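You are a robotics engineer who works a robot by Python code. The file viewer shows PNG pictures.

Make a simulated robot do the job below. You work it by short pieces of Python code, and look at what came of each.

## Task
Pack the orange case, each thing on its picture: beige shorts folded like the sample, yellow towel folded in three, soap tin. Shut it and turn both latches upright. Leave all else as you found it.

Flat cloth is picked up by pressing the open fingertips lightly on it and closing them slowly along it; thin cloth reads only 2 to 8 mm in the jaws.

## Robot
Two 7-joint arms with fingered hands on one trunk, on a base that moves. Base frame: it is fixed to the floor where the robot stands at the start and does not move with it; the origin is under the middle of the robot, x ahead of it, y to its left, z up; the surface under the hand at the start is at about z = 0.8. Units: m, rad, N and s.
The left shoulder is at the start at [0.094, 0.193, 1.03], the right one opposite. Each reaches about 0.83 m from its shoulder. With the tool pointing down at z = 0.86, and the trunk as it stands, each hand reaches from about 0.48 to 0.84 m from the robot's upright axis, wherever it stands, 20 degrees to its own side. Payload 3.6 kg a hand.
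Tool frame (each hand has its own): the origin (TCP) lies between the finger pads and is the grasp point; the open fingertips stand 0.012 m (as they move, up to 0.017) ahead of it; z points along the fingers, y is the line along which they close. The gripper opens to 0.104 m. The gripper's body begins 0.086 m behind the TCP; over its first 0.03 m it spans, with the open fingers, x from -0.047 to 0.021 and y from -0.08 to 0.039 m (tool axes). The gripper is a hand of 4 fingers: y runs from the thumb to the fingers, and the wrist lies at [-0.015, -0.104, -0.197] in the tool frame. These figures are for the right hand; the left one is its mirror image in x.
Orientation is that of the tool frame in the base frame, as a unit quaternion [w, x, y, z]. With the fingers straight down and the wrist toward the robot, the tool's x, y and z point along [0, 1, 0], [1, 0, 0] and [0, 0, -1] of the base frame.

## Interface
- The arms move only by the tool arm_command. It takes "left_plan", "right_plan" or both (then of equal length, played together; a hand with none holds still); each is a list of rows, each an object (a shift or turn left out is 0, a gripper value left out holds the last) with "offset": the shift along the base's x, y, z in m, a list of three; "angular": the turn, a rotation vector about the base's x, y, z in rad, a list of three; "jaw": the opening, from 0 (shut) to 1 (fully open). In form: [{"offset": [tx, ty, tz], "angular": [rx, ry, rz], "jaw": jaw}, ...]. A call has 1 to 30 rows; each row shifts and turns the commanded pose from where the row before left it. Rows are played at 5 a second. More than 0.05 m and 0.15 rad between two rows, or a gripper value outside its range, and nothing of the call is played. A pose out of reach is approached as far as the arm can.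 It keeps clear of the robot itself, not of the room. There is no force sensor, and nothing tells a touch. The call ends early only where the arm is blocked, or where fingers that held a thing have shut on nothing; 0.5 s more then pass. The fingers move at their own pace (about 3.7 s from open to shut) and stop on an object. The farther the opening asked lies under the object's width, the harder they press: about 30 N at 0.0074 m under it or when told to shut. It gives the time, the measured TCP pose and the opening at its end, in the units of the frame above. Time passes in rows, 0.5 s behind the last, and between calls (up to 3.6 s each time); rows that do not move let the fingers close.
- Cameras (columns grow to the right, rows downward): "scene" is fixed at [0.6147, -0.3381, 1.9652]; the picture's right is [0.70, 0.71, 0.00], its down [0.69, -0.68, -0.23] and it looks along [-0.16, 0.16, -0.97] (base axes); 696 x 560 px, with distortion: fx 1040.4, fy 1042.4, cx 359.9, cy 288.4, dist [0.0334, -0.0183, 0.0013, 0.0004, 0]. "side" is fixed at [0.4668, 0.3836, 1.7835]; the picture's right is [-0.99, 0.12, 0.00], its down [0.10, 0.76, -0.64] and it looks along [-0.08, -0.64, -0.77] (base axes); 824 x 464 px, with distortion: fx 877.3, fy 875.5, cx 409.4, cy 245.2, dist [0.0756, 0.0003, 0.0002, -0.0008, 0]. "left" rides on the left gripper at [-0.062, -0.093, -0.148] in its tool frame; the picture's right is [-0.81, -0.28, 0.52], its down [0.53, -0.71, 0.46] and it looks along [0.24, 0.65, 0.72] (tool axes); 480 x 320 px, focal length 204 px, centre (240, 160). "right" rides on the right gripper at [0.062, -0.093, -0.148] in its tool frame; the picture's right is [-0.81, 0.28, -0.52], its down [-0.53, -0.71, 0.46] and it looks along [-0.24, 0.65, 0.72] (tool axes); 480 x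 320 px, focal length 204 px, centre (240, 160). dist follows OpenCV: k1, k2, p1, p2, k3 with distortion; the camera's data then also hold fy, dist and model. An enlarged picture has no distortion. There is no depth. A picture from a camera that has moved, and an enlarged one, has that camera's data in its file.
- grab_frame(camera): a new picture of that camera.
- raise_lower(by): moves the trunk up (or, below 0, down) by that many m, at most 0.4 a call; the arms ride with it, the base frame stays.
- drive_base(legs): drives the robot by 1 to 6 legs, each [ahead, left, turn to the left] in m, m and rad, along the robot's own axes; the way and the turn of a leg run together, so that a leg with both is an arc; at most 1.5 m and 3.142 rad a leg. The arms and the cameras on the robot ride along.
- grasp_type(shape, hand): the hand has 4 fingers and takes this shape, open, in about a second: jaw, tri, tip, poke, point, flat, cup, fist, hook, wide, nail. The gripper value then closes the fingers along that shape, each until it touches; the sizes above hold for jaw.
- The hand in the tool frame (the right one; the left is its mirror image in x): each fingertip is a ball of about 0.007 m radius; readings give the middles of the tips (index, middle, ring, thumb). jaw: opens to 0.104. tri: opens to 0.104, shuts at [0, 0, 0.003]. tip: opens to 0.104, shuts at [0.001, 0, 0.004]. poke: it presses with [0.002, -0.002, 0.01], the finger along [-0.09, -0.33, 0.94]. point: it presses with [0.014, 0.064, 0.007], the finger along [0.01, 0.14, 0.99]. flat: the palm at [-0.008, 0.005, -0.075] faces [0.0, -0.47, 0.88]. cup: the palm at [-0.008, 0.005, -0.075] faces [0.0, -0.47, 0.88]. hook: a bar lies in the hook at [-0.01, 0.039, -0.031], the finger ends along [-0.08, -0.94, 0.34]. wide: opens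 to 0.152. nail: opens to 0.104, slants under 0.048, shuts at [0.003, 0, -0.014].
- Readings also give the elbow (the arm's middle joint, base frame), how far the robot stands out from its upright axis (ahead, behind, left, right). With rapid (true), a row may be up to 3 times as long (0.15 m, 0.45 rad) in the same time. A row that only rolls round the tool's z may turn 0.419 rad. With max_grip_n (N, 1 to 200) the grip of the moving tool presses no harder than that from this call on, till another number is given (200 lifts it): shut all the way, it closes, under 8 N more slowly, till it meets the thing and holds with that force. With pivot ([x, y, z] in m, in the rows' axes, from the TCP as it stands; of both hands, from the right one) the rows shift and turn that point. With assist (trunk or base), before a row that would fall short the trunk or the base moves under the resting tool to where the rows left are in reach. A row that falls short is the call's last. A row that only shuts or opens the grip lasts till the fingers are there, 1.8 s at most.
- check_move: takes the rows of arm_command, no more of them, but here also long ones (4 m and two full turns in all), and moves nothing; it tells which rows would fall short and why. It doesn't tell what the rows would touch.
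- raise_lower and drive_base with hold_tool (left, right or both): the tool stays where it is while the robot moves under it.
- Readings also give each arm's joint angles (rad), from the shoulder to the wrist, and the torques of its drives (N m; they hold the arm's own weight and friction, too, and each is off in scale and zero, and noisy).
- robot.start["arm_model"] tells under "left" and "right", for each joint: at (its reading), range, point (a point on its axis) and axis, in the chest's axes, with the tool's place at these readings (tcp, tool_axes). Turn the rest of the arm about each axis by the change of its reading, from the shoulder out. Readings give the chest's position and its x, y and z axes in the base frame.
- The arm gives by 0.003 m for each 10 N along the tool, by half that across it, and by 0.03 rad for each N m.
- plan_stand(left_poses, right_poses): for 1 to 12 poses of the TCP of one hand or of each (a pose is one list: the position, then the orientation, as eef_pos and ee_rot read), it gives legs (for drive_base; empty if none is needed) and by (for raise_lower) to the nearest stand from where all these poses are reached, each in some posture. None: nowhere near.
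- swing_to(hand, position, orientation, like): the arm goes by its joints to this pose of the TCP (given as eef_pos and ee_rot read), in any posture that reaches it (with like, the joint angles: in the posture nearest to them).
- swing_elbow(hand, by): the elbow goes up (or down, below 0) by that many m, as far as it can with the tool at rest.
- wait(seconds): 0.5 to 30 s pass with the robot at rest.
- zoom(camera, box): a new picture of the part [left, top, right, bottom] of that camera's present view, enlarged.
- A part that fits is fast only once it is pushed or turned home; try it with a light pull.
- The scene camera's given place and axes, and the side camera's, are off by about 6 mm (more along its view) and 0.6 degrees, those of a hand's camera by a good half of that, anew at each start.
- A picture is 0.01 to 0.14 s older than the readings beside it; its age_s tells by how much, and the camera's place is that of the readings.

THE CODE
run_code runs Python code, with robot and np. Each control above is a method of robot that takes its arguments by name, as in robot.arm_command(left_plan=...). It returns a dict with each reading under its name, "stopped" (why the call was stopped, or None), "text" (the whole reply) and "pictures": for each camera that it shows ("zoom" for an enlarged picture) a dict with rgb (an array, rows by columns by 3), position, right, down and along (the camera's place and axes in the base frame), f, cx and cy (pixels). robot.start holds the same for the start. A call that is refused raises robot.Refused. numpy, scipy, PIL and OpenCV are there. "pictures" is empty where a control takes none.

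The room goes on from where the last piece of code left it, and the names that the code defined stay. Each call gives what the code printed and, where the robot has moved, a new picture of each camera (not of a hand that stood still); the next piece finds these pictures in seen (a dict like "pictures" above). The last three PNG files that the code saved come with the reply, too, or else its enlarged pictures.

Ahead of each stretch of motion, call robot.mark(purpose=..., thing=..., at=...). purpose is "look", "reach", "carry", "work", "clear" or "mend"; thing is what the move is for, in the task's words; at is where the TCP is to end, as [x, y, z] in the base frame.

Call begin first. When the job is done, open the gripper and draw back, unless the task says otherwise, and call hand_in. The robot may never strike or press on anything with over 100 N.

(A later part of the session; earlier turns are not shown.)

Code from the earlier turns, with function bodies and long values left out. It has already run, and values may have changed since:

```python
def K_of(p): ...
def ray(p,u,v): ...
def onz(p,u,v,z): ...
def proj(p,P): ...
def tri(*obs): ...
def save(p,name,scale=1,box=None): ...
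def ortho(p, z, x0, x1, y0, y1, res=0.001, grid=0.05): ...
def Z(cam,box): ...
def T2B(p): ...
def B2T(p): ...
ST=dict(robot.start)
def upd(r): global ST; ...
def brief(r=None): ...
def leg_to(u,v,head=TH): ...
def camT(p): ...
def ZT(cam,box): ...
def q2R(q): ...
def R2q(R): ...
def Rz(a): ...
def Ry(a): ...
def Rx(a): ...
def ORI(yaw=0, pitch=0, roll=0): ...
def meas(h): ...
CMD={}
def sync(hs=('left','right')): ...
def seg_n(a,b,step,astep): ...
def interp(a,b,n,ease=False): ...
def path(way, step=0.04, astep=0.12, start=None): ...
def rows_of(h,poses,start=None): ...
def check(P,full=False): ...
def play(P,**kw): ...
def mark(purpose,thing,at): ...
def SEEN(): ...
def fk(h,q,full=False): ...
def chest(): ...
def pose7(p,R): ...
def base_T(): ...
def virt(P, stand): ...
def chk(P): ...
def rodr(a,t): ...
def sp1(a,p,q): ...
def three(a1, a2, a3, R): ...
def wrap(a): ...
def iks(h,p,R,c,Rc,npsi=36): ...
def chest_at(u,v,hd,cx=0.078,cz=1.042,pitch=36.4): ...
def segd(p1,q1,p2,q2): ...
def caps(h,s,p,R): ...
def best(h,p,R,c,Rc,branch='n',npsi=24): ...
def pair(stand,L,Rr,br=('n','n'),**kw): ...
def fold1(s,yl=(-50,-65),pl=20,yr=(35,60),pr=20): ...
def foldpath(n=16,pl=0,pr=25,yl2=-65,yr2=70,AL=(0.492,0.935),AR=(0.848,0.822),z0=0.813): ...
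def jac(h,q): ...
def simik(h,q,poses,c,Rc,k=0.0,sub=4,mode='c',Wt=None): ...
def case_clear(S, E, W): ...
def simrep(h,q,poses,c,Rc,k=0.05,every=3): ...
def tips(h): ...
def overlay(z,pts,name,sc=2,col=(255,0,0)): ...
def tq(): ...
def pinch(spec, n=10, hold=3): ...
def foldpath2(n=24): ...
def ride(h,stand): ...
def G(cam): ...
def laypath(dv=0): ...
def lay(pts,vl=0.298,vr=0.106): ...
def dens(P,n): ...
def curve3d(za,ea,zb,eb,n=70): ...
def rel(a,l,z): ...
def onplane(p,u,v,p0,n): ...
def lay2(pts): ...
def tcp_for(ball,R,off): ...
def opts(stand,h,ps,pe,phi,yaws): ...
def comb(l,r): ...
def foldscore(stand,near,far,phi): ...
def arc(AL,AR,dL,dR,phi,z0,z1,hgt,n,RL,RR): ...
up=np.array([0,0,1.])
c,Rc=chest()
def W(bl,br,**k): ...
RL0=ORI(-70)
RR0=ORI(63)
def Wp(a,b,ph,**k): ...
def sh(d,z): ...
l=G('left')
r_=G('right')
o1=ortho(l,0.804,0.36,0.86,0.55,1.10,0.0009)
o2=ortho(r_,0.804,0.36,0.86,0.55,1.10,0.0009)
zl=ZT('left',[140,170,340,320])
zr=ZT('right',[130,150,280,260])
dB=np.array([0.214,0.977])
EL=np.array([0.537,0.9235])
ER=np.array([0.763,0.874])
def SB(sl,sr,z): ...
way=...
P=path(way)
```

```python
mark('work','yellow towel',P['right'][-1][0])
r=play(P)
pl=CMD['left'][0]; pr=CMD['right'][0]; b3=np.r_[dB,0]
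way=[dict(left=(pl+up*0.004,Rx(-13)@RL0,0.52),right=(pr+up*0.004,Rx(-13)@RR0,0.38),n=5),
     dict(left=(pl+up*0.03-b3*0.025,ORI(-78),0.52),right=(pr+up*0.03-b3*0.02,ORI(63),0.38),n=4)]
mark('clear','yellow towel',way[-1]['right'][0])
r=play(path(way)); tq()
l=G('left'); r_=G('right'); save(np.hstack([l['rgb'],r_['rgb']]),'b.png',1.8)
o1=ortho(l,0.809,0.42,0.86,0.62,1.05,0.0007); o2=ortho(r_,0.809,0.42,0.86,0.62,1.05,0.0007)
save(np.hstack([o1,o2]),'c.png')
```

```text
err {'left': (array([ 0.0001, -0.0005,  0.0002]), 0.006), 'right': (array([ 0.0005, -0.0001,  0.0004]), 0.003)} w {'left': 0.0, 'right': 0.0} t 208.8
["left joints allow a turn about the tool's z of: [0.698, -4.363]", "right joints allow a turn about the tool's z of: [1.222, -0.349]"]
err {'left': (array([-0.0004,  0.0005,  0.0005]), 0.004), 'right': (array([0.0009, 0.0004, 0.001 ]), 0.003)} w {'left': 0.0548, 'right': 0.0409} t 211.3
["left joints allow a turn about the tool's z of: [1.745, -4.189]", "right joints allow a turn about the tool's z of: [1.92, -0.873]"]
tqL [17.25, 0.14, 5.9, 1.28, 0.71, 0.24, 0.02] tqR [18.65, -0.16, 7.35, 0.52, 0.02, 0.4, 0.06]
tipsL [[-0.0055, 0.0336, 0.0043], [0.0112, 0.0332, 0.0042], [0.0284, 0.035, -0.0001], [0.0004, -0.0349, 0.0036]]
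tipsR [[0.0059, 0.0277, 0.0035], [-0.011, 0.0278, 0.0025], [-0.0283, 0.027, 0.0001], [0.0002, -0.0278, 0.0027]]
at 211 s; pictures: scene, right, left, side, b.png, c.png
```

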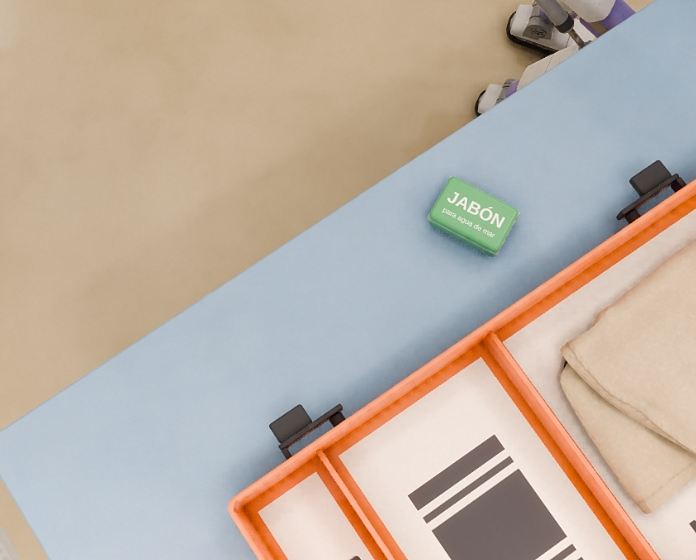

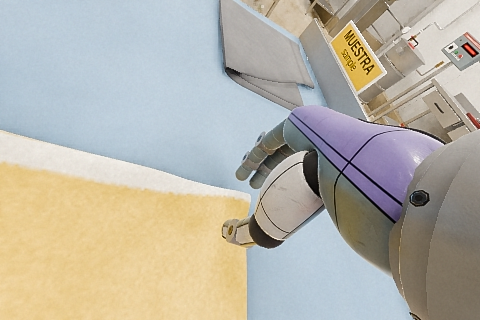

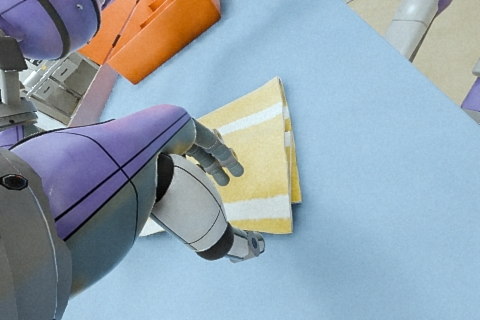

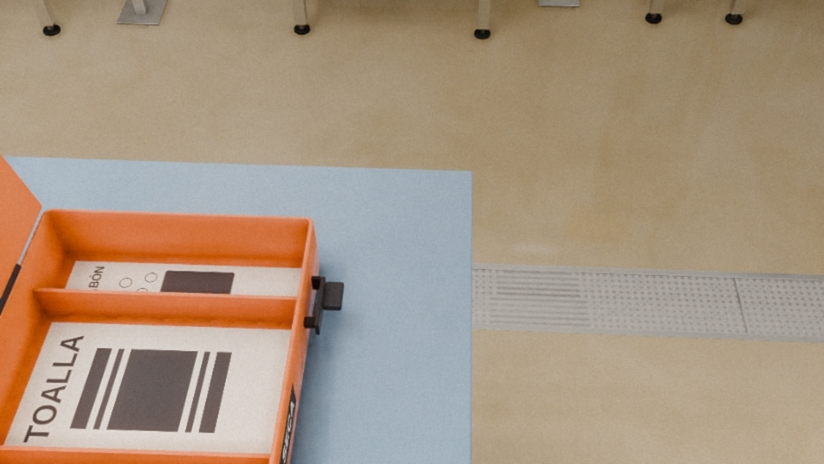

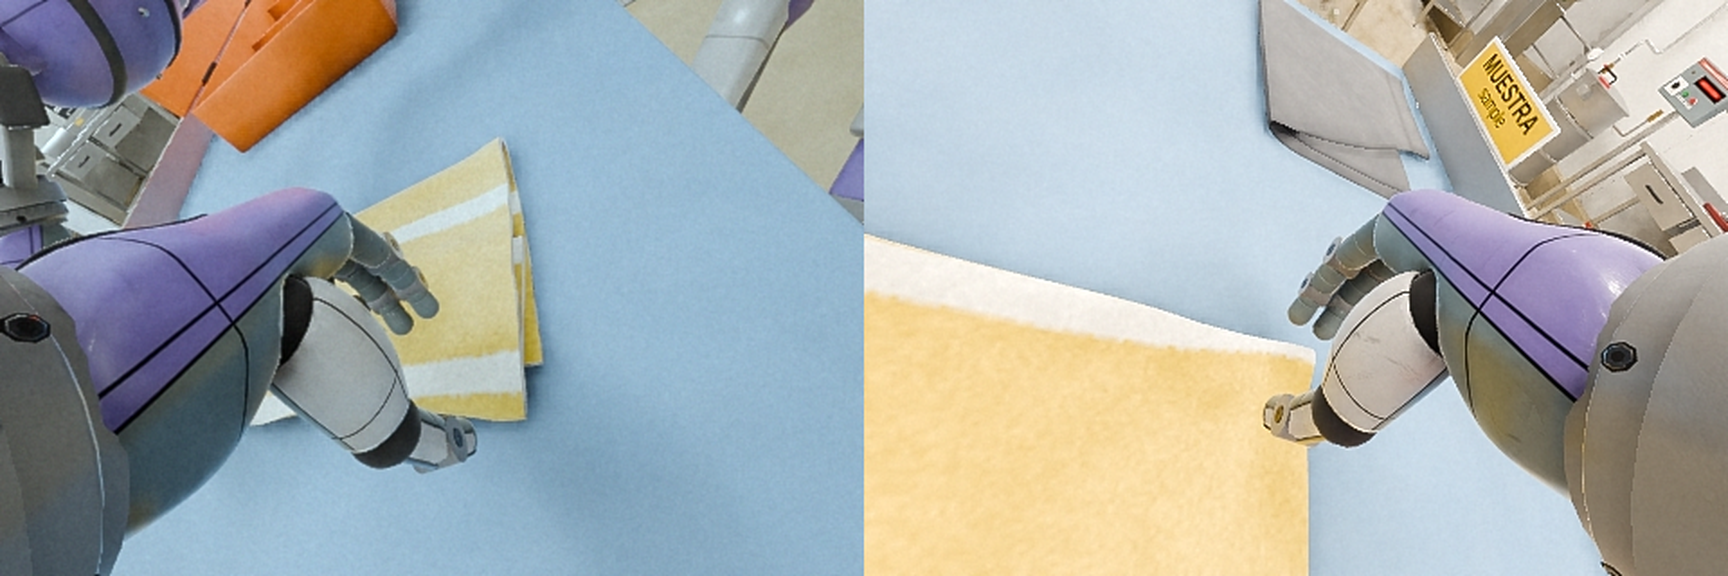

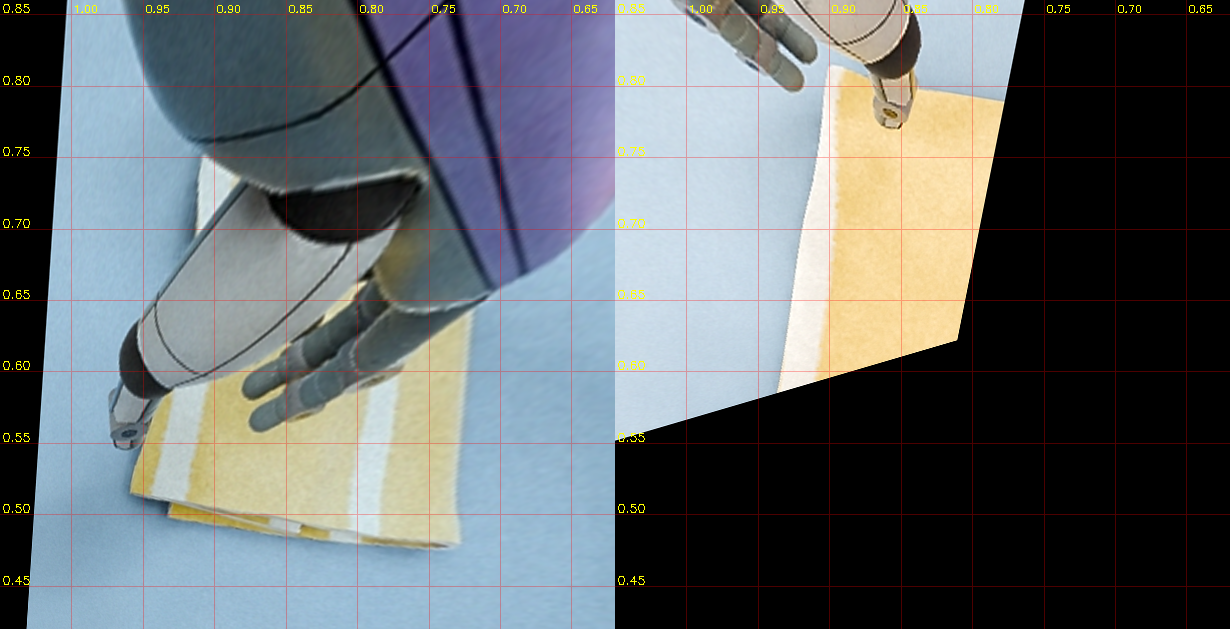

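```python
RL1=ORI(-82); RR1=ORI(64)
gL=np.array([0.540,0.8975,0.818]); gR=np.array([0.760,0.872,0.8172])
def Wq(a,b,pa,pb,j=None,**k): return dict(left=(a,Rx(pa)@RL1,j),right=(b,Rx(pb)@RR1,j),**k)
P=path([Wq(gL+up*0.018,gR+up*0.018,-2,-4,0.35,n=3),Wq(gL,gR,-2,-4,0.35,n=3)])
check(P)
mark('reach','yellow towel',gR)
r=play(P); tq()
l=G('left'); r_=G('right'); save(np.hstack([l['rgb'],r_['rgb']]),'b.png',1.8)
```

```text
every row is in reach
left fingertips at the last pose, as now bent (base frame): [[0.684, 0.752, 0.816], [0.701, 0.752, 0.816], [0.718, 0.75, 0.82], [0.693, 0.821, 0.814]]
right fingertips at the last pose, as now bent (base frame): [[0.915, 0.747, 0.812], [0.929, 0.737, 0.813], [0.943, 0.727, 0.817], [0.888, 0.699, 0.816]]
err {'left': (array([-0.0002, -0.0011,  0.0025]), 0.005), 'right': (array([0.0005, 0.0004, 0.0035]), 0.008)} w {'left': 0.0343, 'right': 0.0373} t 212.9
["left joints allow a turn about the tool's z of: [1.92, -3.84]", "right joints allow a turn about the tool's z of: [1.745, -0.873]"]
tqL [14.25, 0.41, 4.45, 1.09, -0.02, 0.11, -0.09] tqR [15.82, 0.72, 5.72, 0.61, -0.17, 0.25, 0.14]
tipsL [[-0.006, 0.0244, 0.004], [0.011, 0.0253, 0.0041], [0.0273, 0.0262, 0.0004], [-0.0001, -0.0237, 0.0034]]
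tipsR [[0.0065, 0.0236, 0.0037], [-0.0111, 0.0237, 0.0032], [-0.0276, 0.0253, -0.0002], [0.0002, -0.0261, 0.0031]]
at 213 s; pictures: scene, right, left, side, b.png
```

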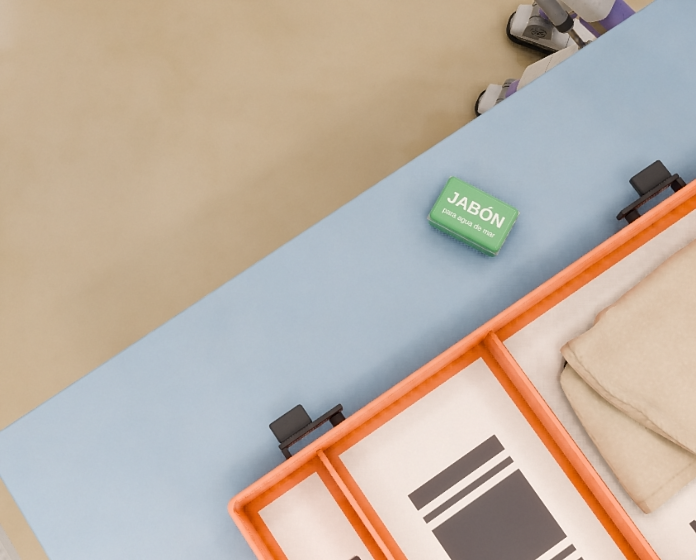

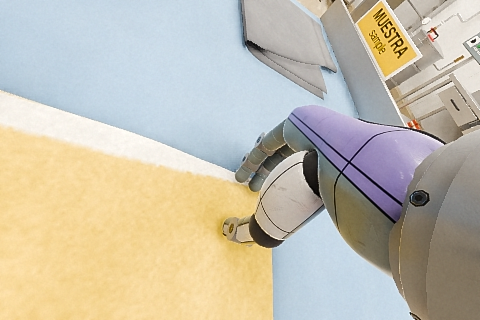

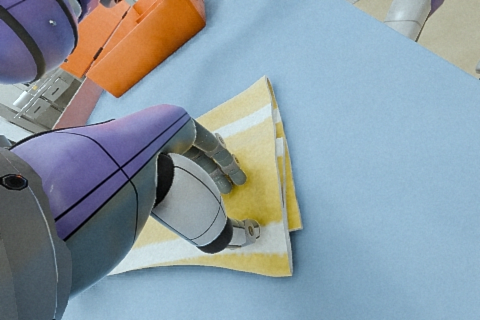

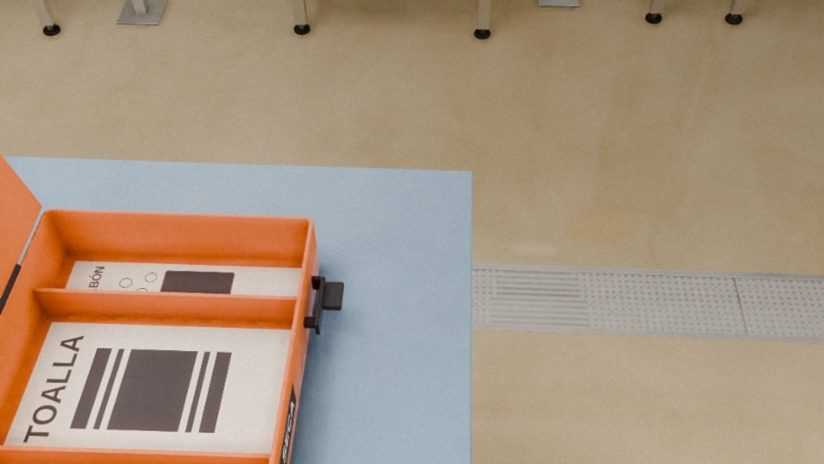

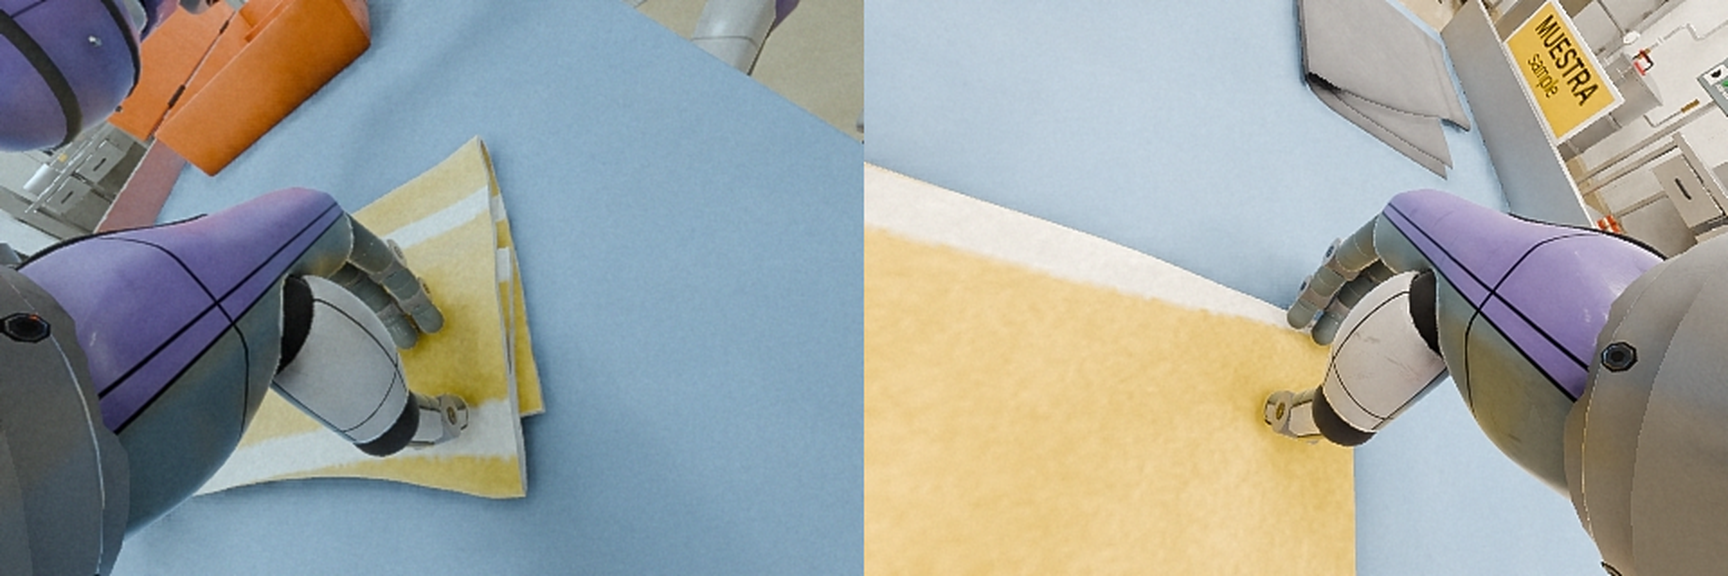

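```python
mark('work','yellow towel',gR+[0,-0.015,0.055])
r=play(pinch({'left':(0.015,0.001),'right':(-0.015,0.0018)},n=8,hold=3)); tq()
pl=CMD['left'][0]; pr=CMD['right'][0]
r=play(path([Wq(pl+up*0.012,pr+up*0.012,-2,-4,n=2),Wq(pl+up*0.055-b3*0.012,pr+up*0.055-b3*0.012,0,0,n=3)]))
l=G('left'); r_=G('right'); save(np.hstack([l['rgb'],r_['rgb']]),'b.png',1.8)
zl=ZT('left',[170,110,350,290]); save(zl,'a.png',2)
```

```text
err {'left': (array([ 0.0002, -0.0009,  0.0013]), 0.004), 'right': (array([0.0011, 0.    , 0.0024]), 0.003)} w {'left': 0.0, 'right': 0.0} t 215.4
["left joints allow a turn about the tool's z of: [1.92, -3.665]", "right joints allow a turn about the tool's z of: [1.92, -0.873]"]
tqL [14.88, 0.28, 4.79, 1.9, 0.51, 0.0, 0.07] tqR [16.01, 0.07, 6.08, 0.18, -0.11, 0.19, 0.07]
tipsL [[-0.007, 0.002, 0.0042], [0.0096, 0.0017, 0.0033], [0.0277, -0.0016, 0.0002], [-0.0002, -0.0004, 0.0012]]
tipsR [[0.0063, 0.003, 0.0038], [-0.0061, 0.0049, 0.0042], [-0.0272, 0.0, 0.0015], [-0.0001, -0.0113, 0.004]]
err {'left': (array([-0.0003, -0.0007,  0.0005]), 0.005), 'right': (array([ 0.0006, -0.0004,  0.0008]), 0.003)} w {'left': 0.0, 'right': 0.0} t 216.9
["left joints allow a turn about the tool's z of: [1.92, -3.84]", "right joints allow a turn about the tool's z of: [2.094, -1.047]"]
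at 217 s; pictures: scene, right, left, side, b.png, a.png
```

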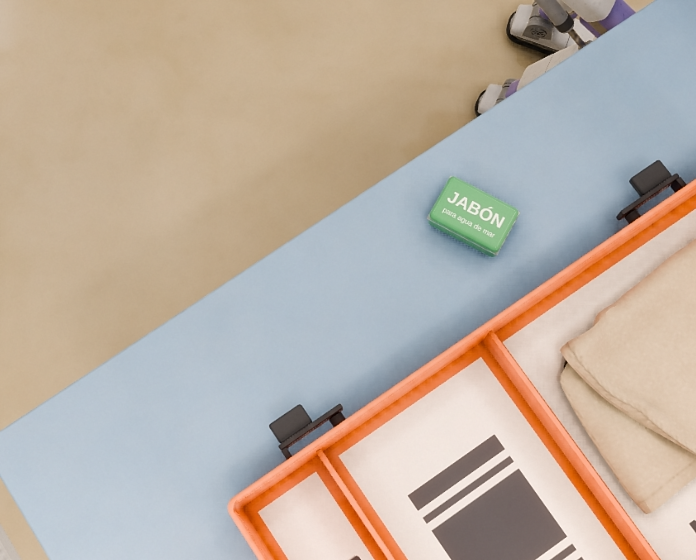

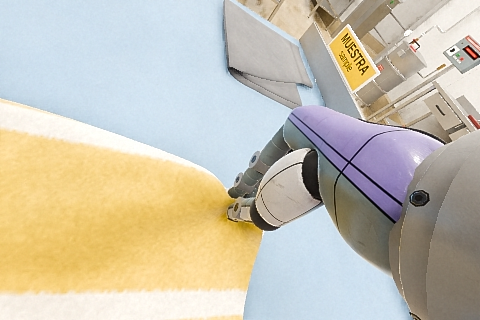

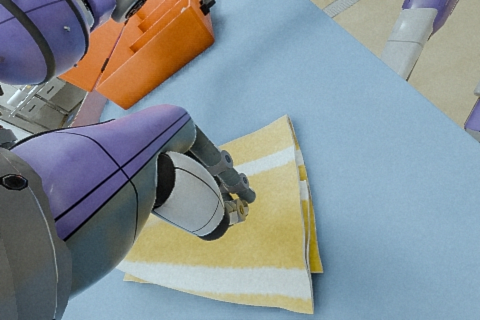

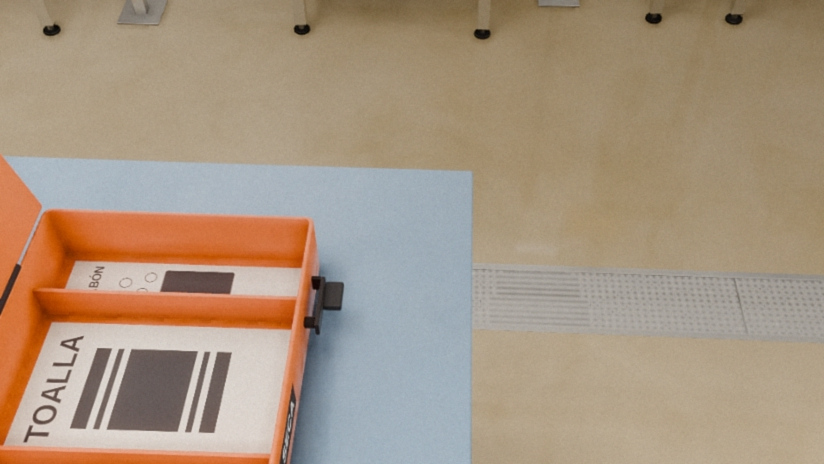

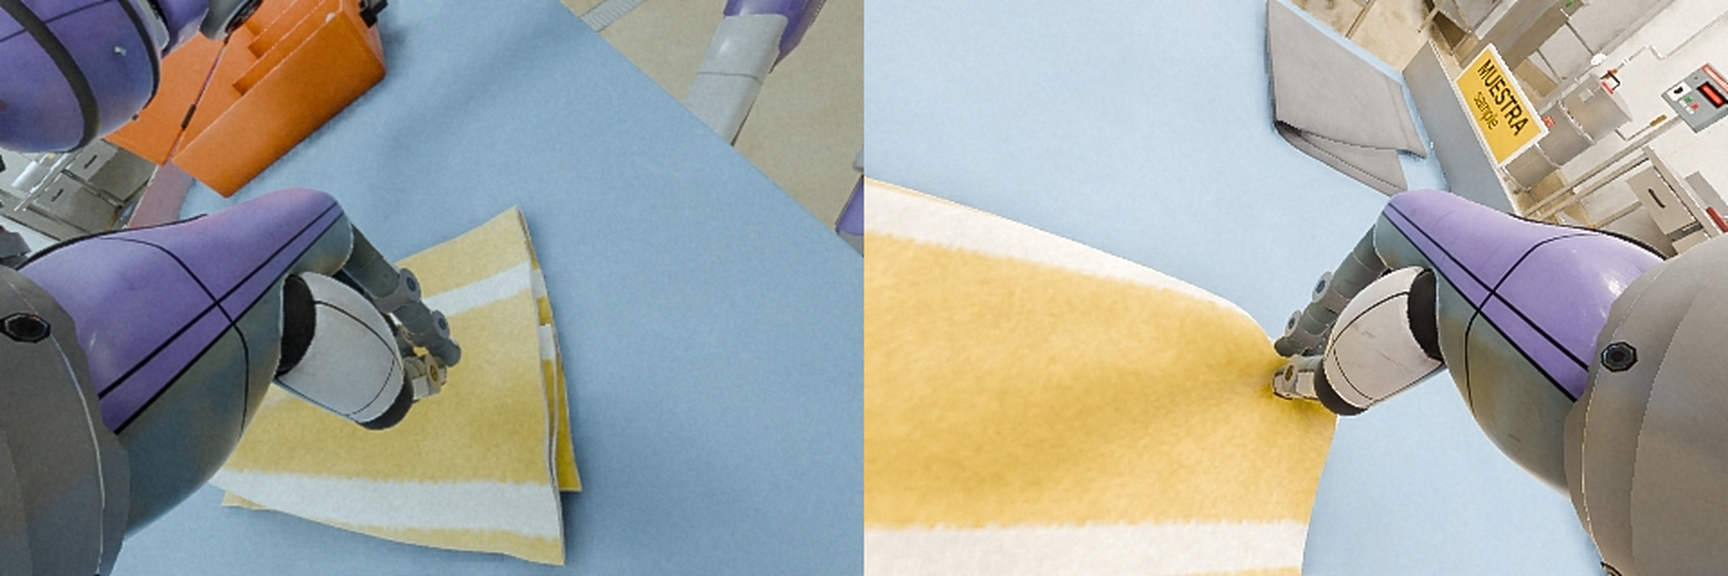

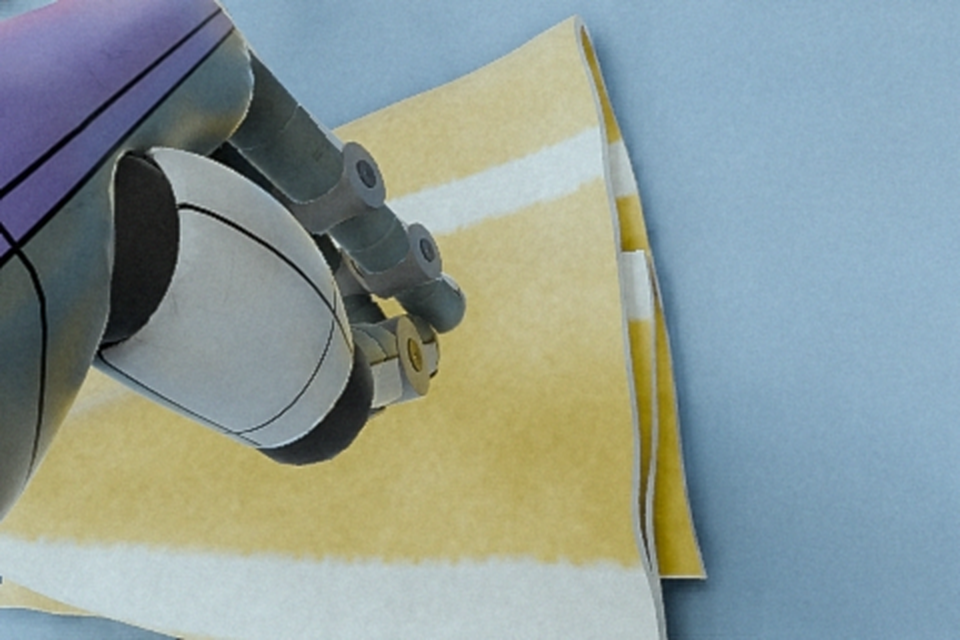

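```python
o1=ortho(l,0.813,0.44,0.84,0.68,1.02,0.0005,0.02); o2=ortho(r_,0.83,0.44,0.84,0.68,1.02,0.0005,0.02)
save(np.hstack([o1,o2]),'c.png')
zr=ZT('right',[130,130,290,290]); save(zr,'a.png',1.6)
print(CMD['left'][0],CMD['right'][0])
```

```text
[0.5395 0.8709 0.874 ] [0.7508 0.8468 0.874 ]
at 217 s; pictures: c.png, a.png
```

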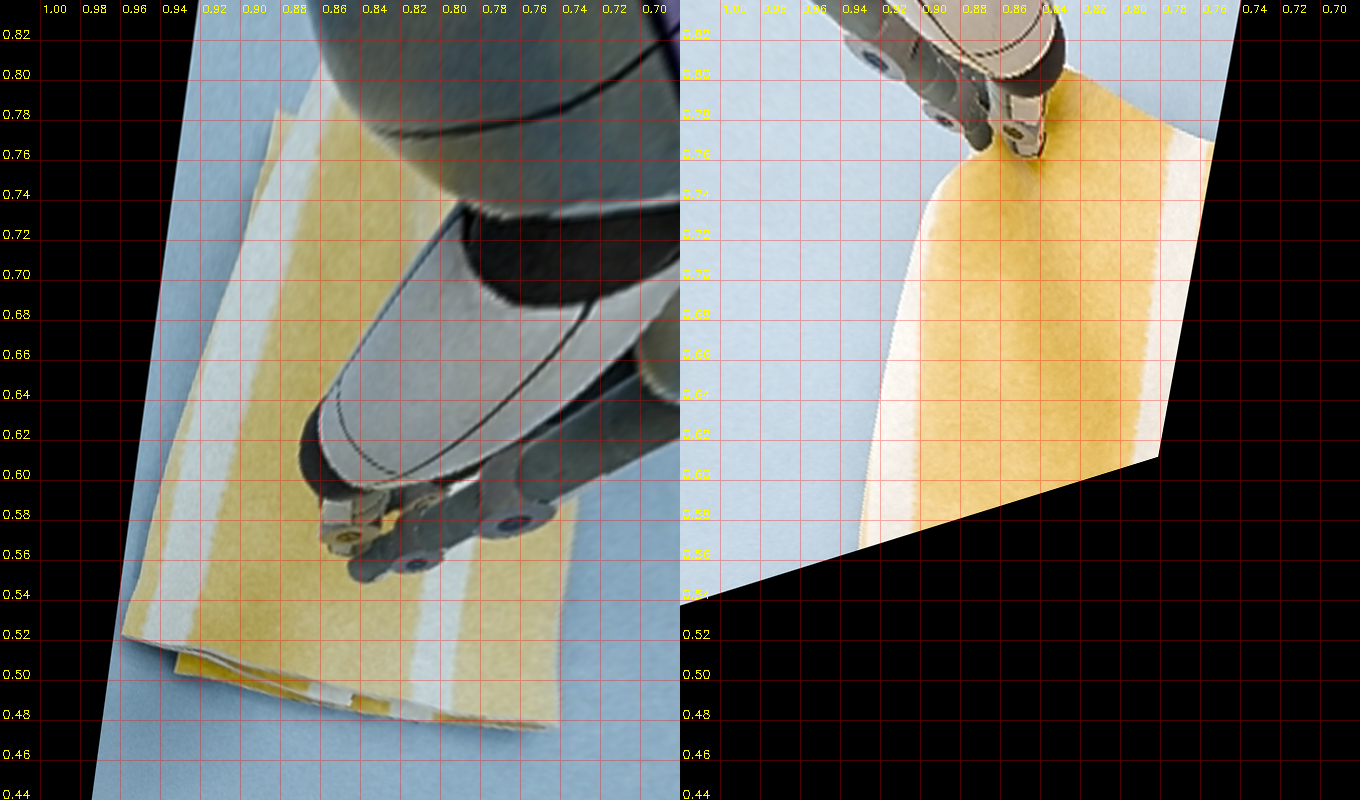

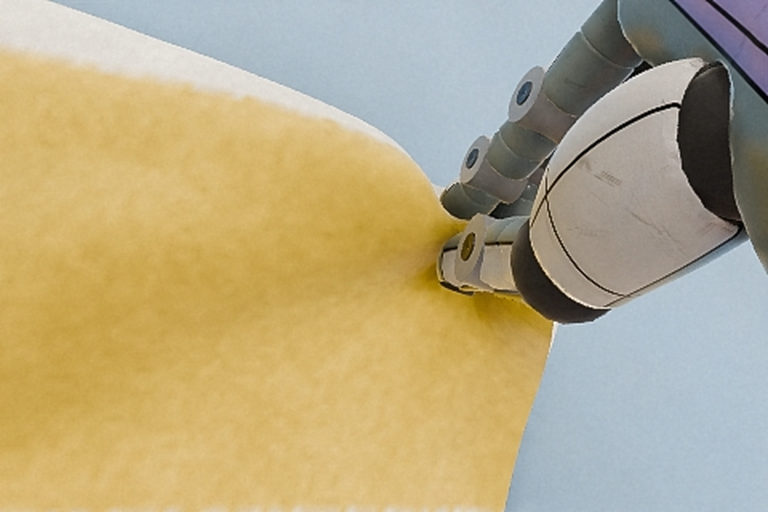

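```python
gL=np.array([0.545,0.897,0.817])
P=path([dict(left=(gL+up*0.03,Rx(-2)@RL1,0.42),n=5),dict(left=(gL+up*0.012,Rx(-2)@RL1,0.42),n=3),dict(left=(gL,Rx(-2)@RL1,0.42),n=3)])
P={'left':P['left']}
mark('mend','yellow towel',gL)
r=play(P); tq()
r=play(pinch({'left':(0.012,0.0)},n=9,hold=3)); tq()
pl=CMD['left'][0]
P=path([dict(left=(pl+up*0.012,Rx(-2)@RL1,None),n=2),dict(left=(np.r_[pl[:2]-dB*0.01,0.874],RL1,None),n=3)]); r=play({'left':P['left']})
l=G('left'); r_=G('right'); save(np.hstack([l['rgb'],r_['rgb']]),'b.png',1.8)
zl=ZT('left',[170,110,350,290]); save(zl,'a.png',2)
```

```text
err {'left': (array([ 0.    , -0.0012,  0.0028]), 0.008)} w {'left': 0.0446} t 219.8
["left joints allow a turn about the tool's z of: [1.92, -3.84]"]
tqL [14.47, 0.65, 4.43, 1.43, 0.13, 0.25, -0.05] tqR [17.68, 0.41, 7.81, 0.41, -0.13, 0.51, 0.09]
tipsL [[-0.006, 0.0277, 0.004], [0.0114, 0.0289, 0.003], [0.0276, 0.0291, -0.0003], [-0.0002, -0.0304, 0.0033]]
tipsR [[0.0063, 0.003, 0.0038], [-0.007, 0.0047, 0.0036], [-0.0272, 0.0, 0.0015], [-0.0001, -0.0113, 0.004]]
err {'left': (array([ 0.0002, -0.0008,  0.0037]), 0.01)} w {'left': 0.0} t 222.6
["left joints allow a turn about the tool's z of: [1.92, -3.665]"]
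tqL [14.09, 1.16, 3.76, 1.42, 0.09, -0.31, 0.11] tqR [18.1, 1.19, 7.87, -0.1, -0.37, 0.48, 0.06]
tipsL [[-0.0065, 0.0059, 0.0044], [0.0137, 0.0045, 0.0043], [0.0276, 0.002, 0.0013], [0.0026, -0.0147, 0.0026]]
tipsR [[0.0063, 0.003, 0.0038], [-0.007, 0.0047, 0.0036], [-0.0272, 0.0, 0.0015], [-0.0001, -0.0113, 0.004]]
err {'left': (array([-0.0006, -0.0012,  0.0004]), 0.006)} w {'left': 0.0} t 224.1
["left joints allow a turn about the tool's z of: [1.92, -3.665]"]
at 224 s; pictures: scene, left, side, b.png, a.png
```

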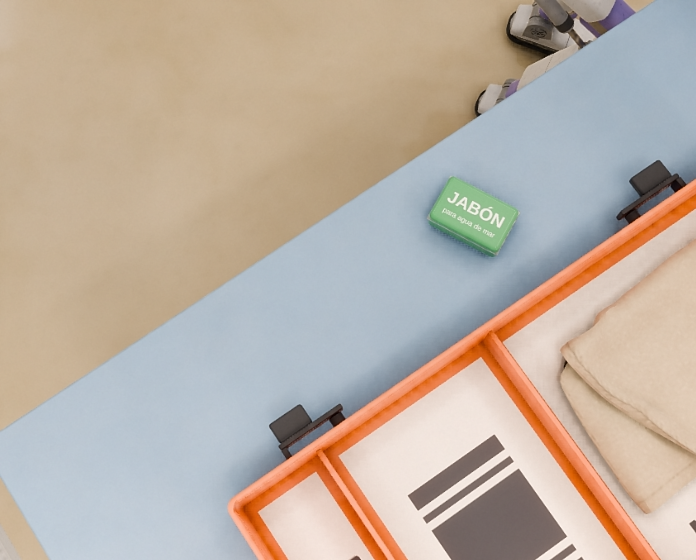

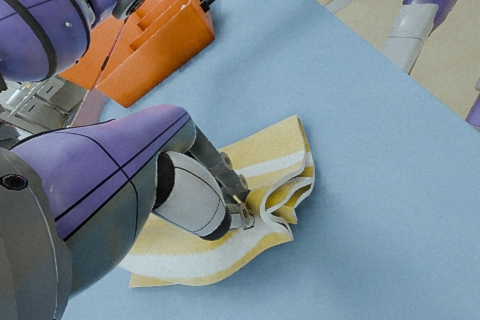

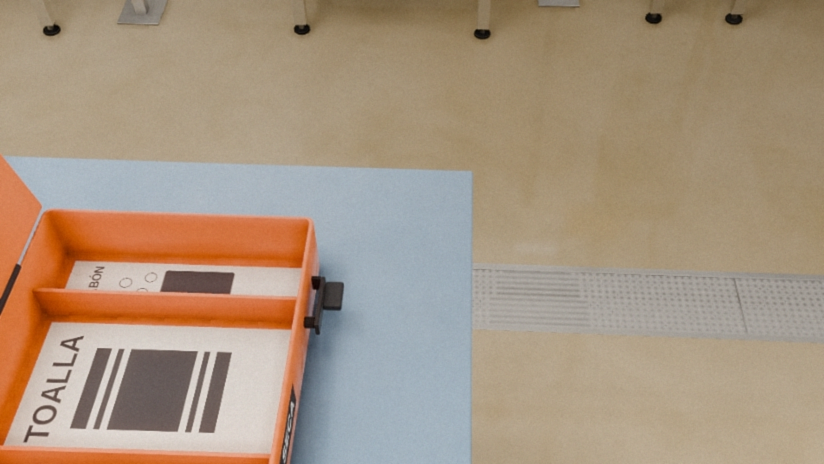

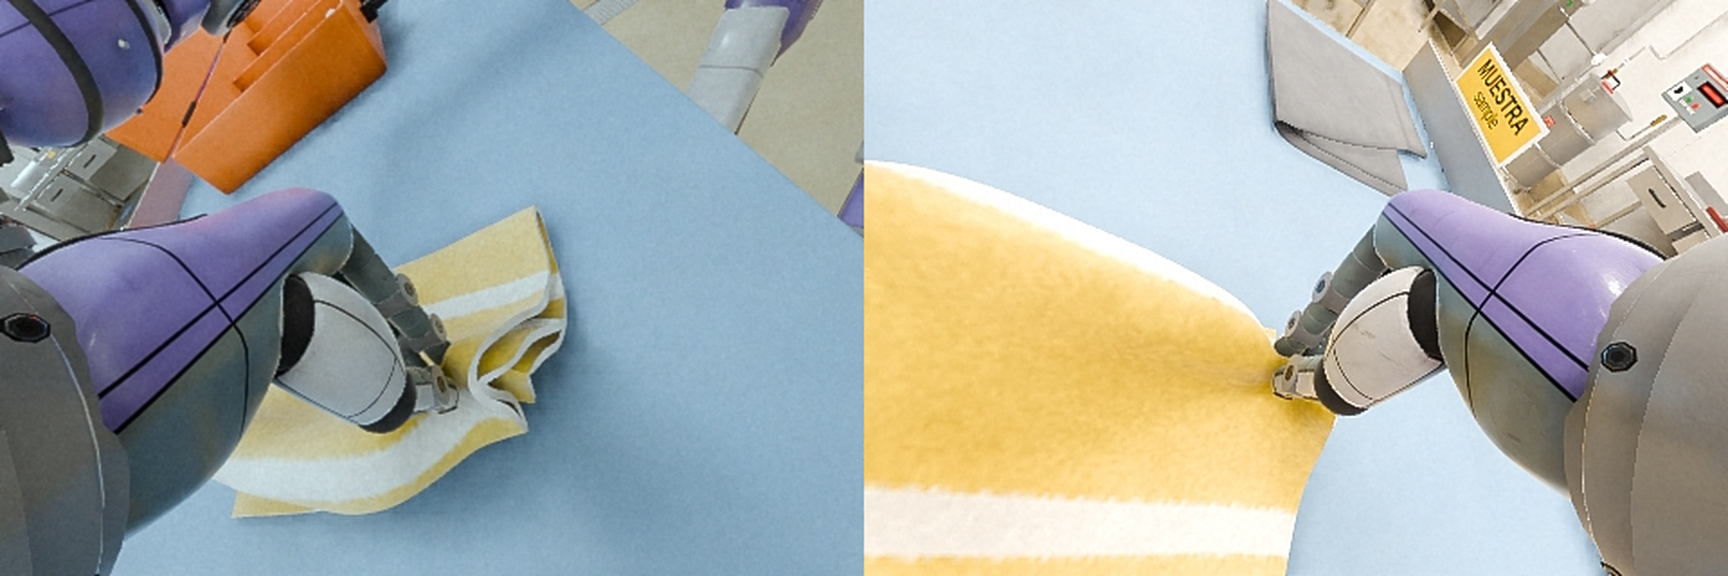

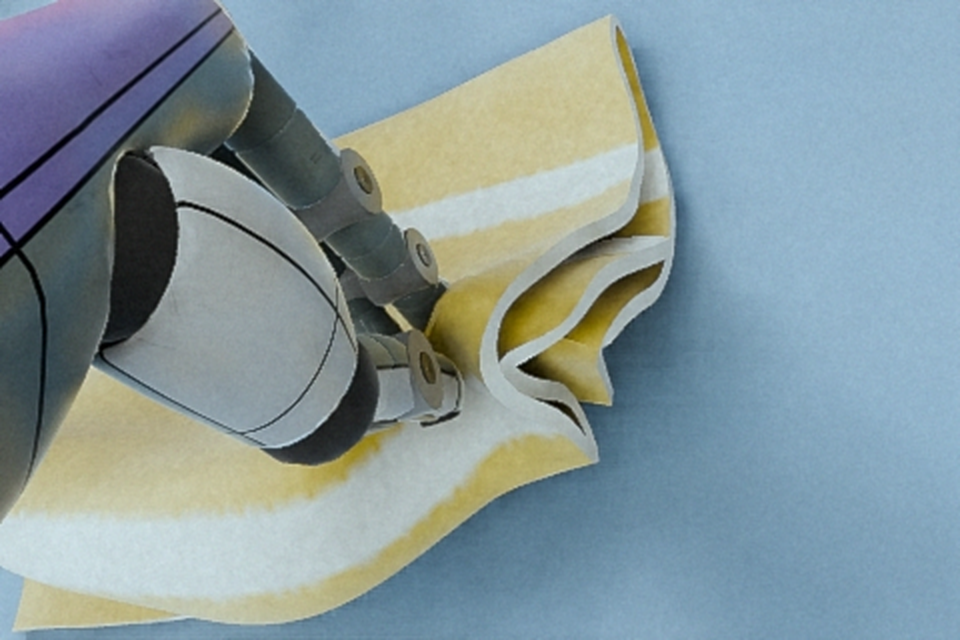

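```python
Rl=Rx(-2)@RL1; yl=Rl[:,1]*[1,1,0]; yl/=np.linalg.norm(yl)
p0=gL+yl*0.012
P=path([dict(left=(np.r_[p0[:2],0.835],Rl,None),n=3),dict(left=(np.r_[p0[:2],0.8195],Rl,None),n=3),dict(left=(np.r_[gL[:2],0.819],Rl,0.46),n=9),dict(left=(np.r_[gL[:2],0.836],Rl,0.46),n=2),dict(left=(np.r_[gL[:2],0.838],Rl,0.39),n=2)])
mark('mend','yellow towel',np.r_[gL[:2],0.838])
r=play({'left':P['left']}); tq()
l=G('left'); r_=G('right')
o1=ortho(l,0.813,0.44,0.84,0.68,1.02,0.0005,0.02); save(o1,'c.png')
zl=ZT('left',[170,110,350,290]); save(zl,'a.png',2)
```

```text
err {'left': (array([-0.0002, -0.0007, -0.0001]), 0.004)} w {'left': 0.0393} t 228.4
["left joints allow a turn about the tool's z of: [1.92, -4.189]"]
tqL [16.82, 0.33, 6.52, 1.24, 0.66, 0.2, 0.02] tqR [17.6, 0.57, 7.65, 0.47, -0.11, 0.49, 0.1]
tipsL [[-0.0062, 0.0272, 0.0043], [0.0109, 0.0268, 0.0038], [0.0287, 0.0268, 0.0006], [-0.0001, -0.0279, 0.0033]]
tipsR [[0.0063, 0.003, 0.0038], [-0.007, 0.0047, 0.0036], [-0.0272, 0.0, 0.0015], [-0.0001, -0.0113, 0.004]]
at 228 s; pictures: scene, left, side, c.png, a.png
```

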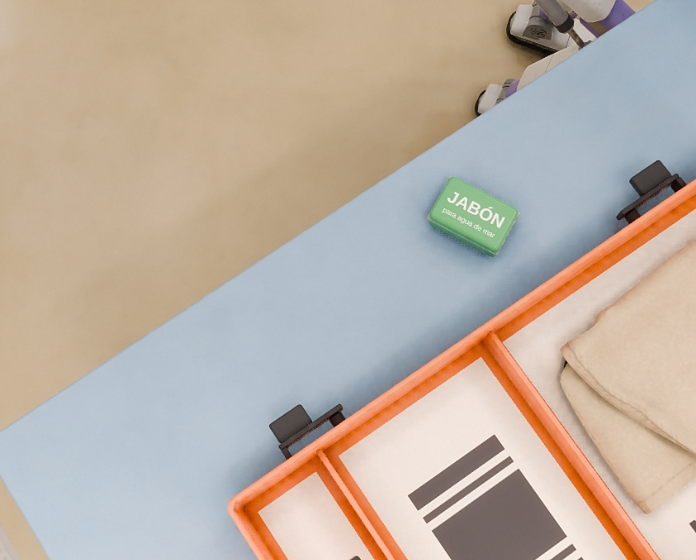

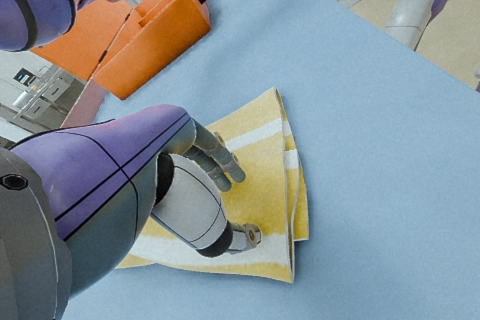

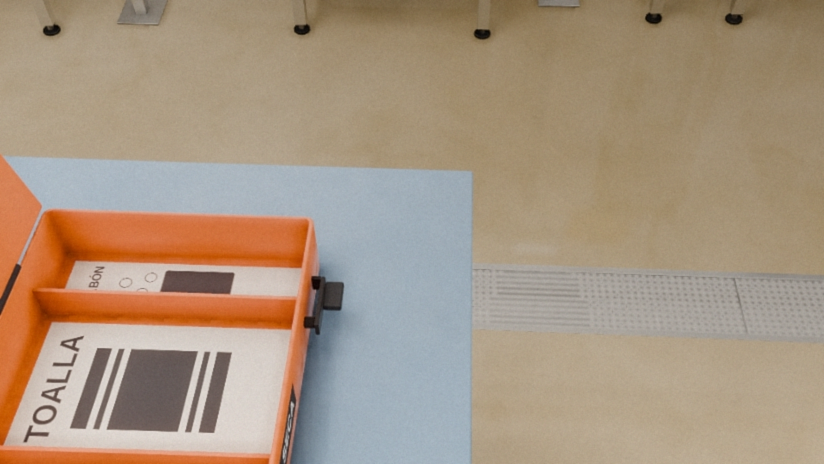

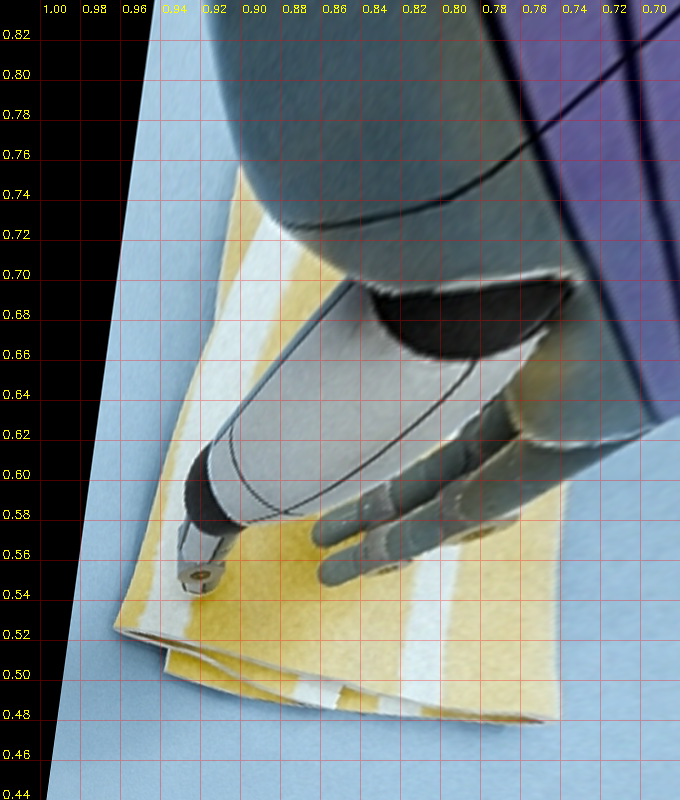

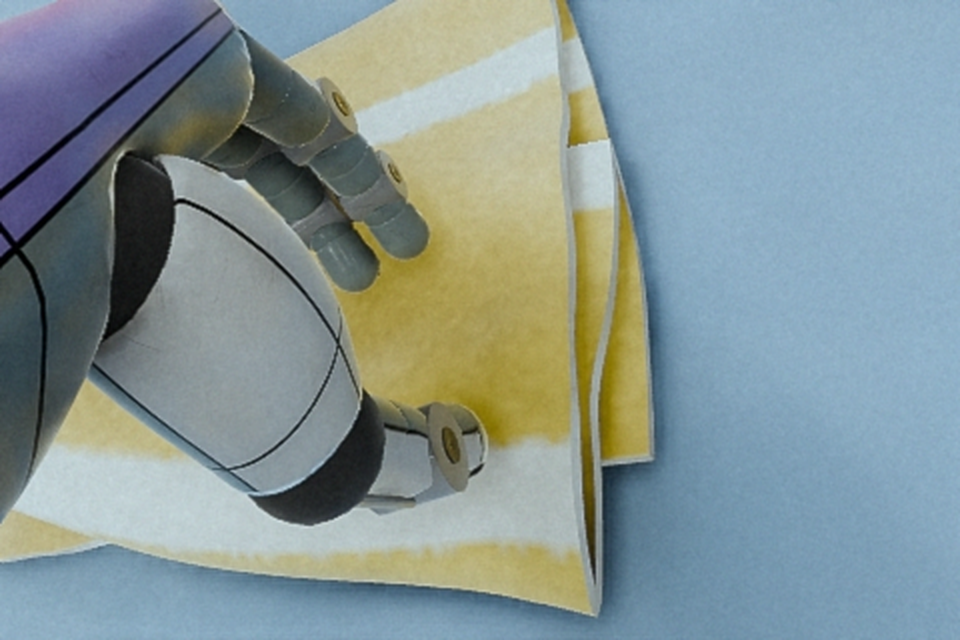

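```python
gL=np.array([0.549,0.899,0.8175])
P=path([dict(left=(gL+up*0.012,Rl,0.36),n=2),dict(left=(gL,Rl,0.36),n=3)])
mark('mend','yellow towel',gL)
r=play({'left':P['left']}); tq()
```

```text
err {'left': (array([-0.0001, -0.0011,  0.0024]), 0.005)} w {'left': 0.038} t 229.8
["left joints allow a turn about the tool's z of: [1.92, -3.84]"]
tqL [14.54, 0.86, 4.57, 1.75, 0.1, 0.03, 0.01] tqR [17.5, 0.07, 7.67, 0.37, -0.1, 0.5, 0.09]
tipsL [[-0.0054, 0.0262, 0.0037], [0.0117, 0.0261, 0.0029], [0.0274, 0.0266, 0.001], [-0.0002, -0.0257, 0.0028]]
tipsR [[0.0063, 0.003, 0.0038], [-0.007, 0.0047, 0.0036], [-0.0272, 0.0, 0.0015], [-0.0001, -0.0113, 0.004]]
at 230 s; pictures: scene, left, side
```

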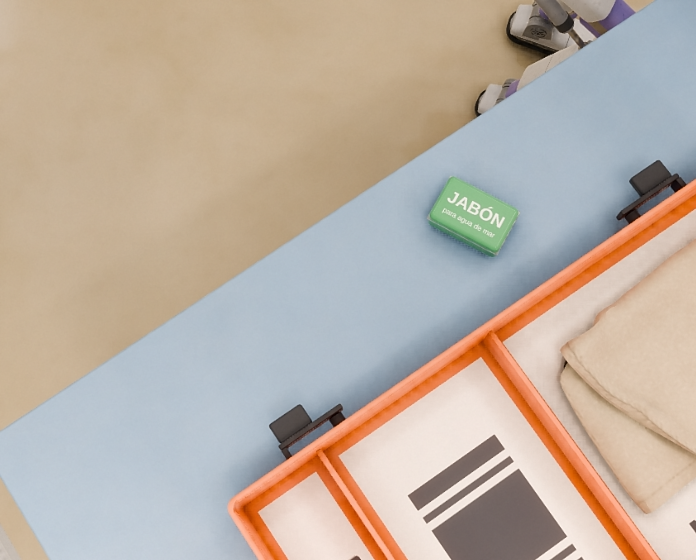

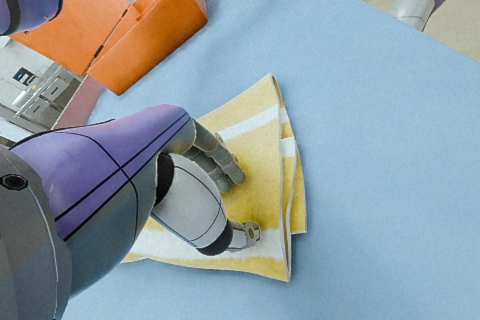

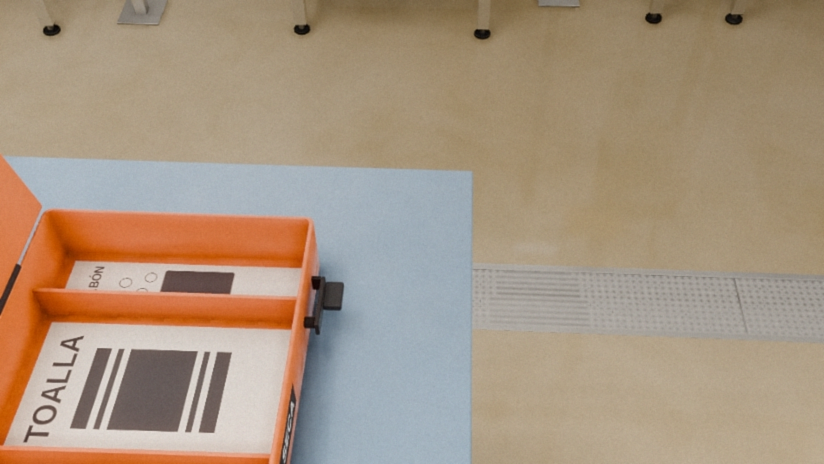

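```python
r=play(pinch({'left':(0.012,0.0)},n=8,hold=3)); tq()
pl=CMD['left'][0]
P=path([dict(left=(pl+up*0.012,Rx(-2)@RL1,None),n=2),dict(left=(np.r_[pl[:2]-dB*0.01,0.874],RL1,None),n=3)]); r=play({'left':P['left']})
l=G('left'); r_=G('right')
zl=ZT('left',[170,110,350,290]); save(zl,'a.png',2)
```

```text
err {'left': (array([-0.0003, -0.0008,  0.0031]), 0.006)} w {'left': 0.0} t 232.4
["left joints allow a turn about the tool's z of: [1.92, -3.665]"]
tqL [13.79, 0.81, 4.15, 1.74, 0.12, 0.17, -0.02] tqR [18.0, 0.6, 7.78, 0.41, -0.24, 0.5, 0.06]
tipsL [[-0.0074, 0.0022, 0.0035], [0.0133, 0.0021, 0.0049], [0.0286, 0.0011, 0.0007], [0.0022, -0.0138, 0.0029]]
tipsR [[0.0063, 0.003, 0.0038], [-0.007, 0.0047, 0.0036], [-0.0272, 0.0, 0.0015], [-0.0001, -0.0113, 0.004]]
err {'left': (array([-0.0011, -0.0017, -0.0003]), 0.003)} w {'left': 0.0} t 233.9
["left joints allow a turn about the tool's z of: [1.92, -3.665]"]
at 234 s; pictures: scene, left, side, a.png
```

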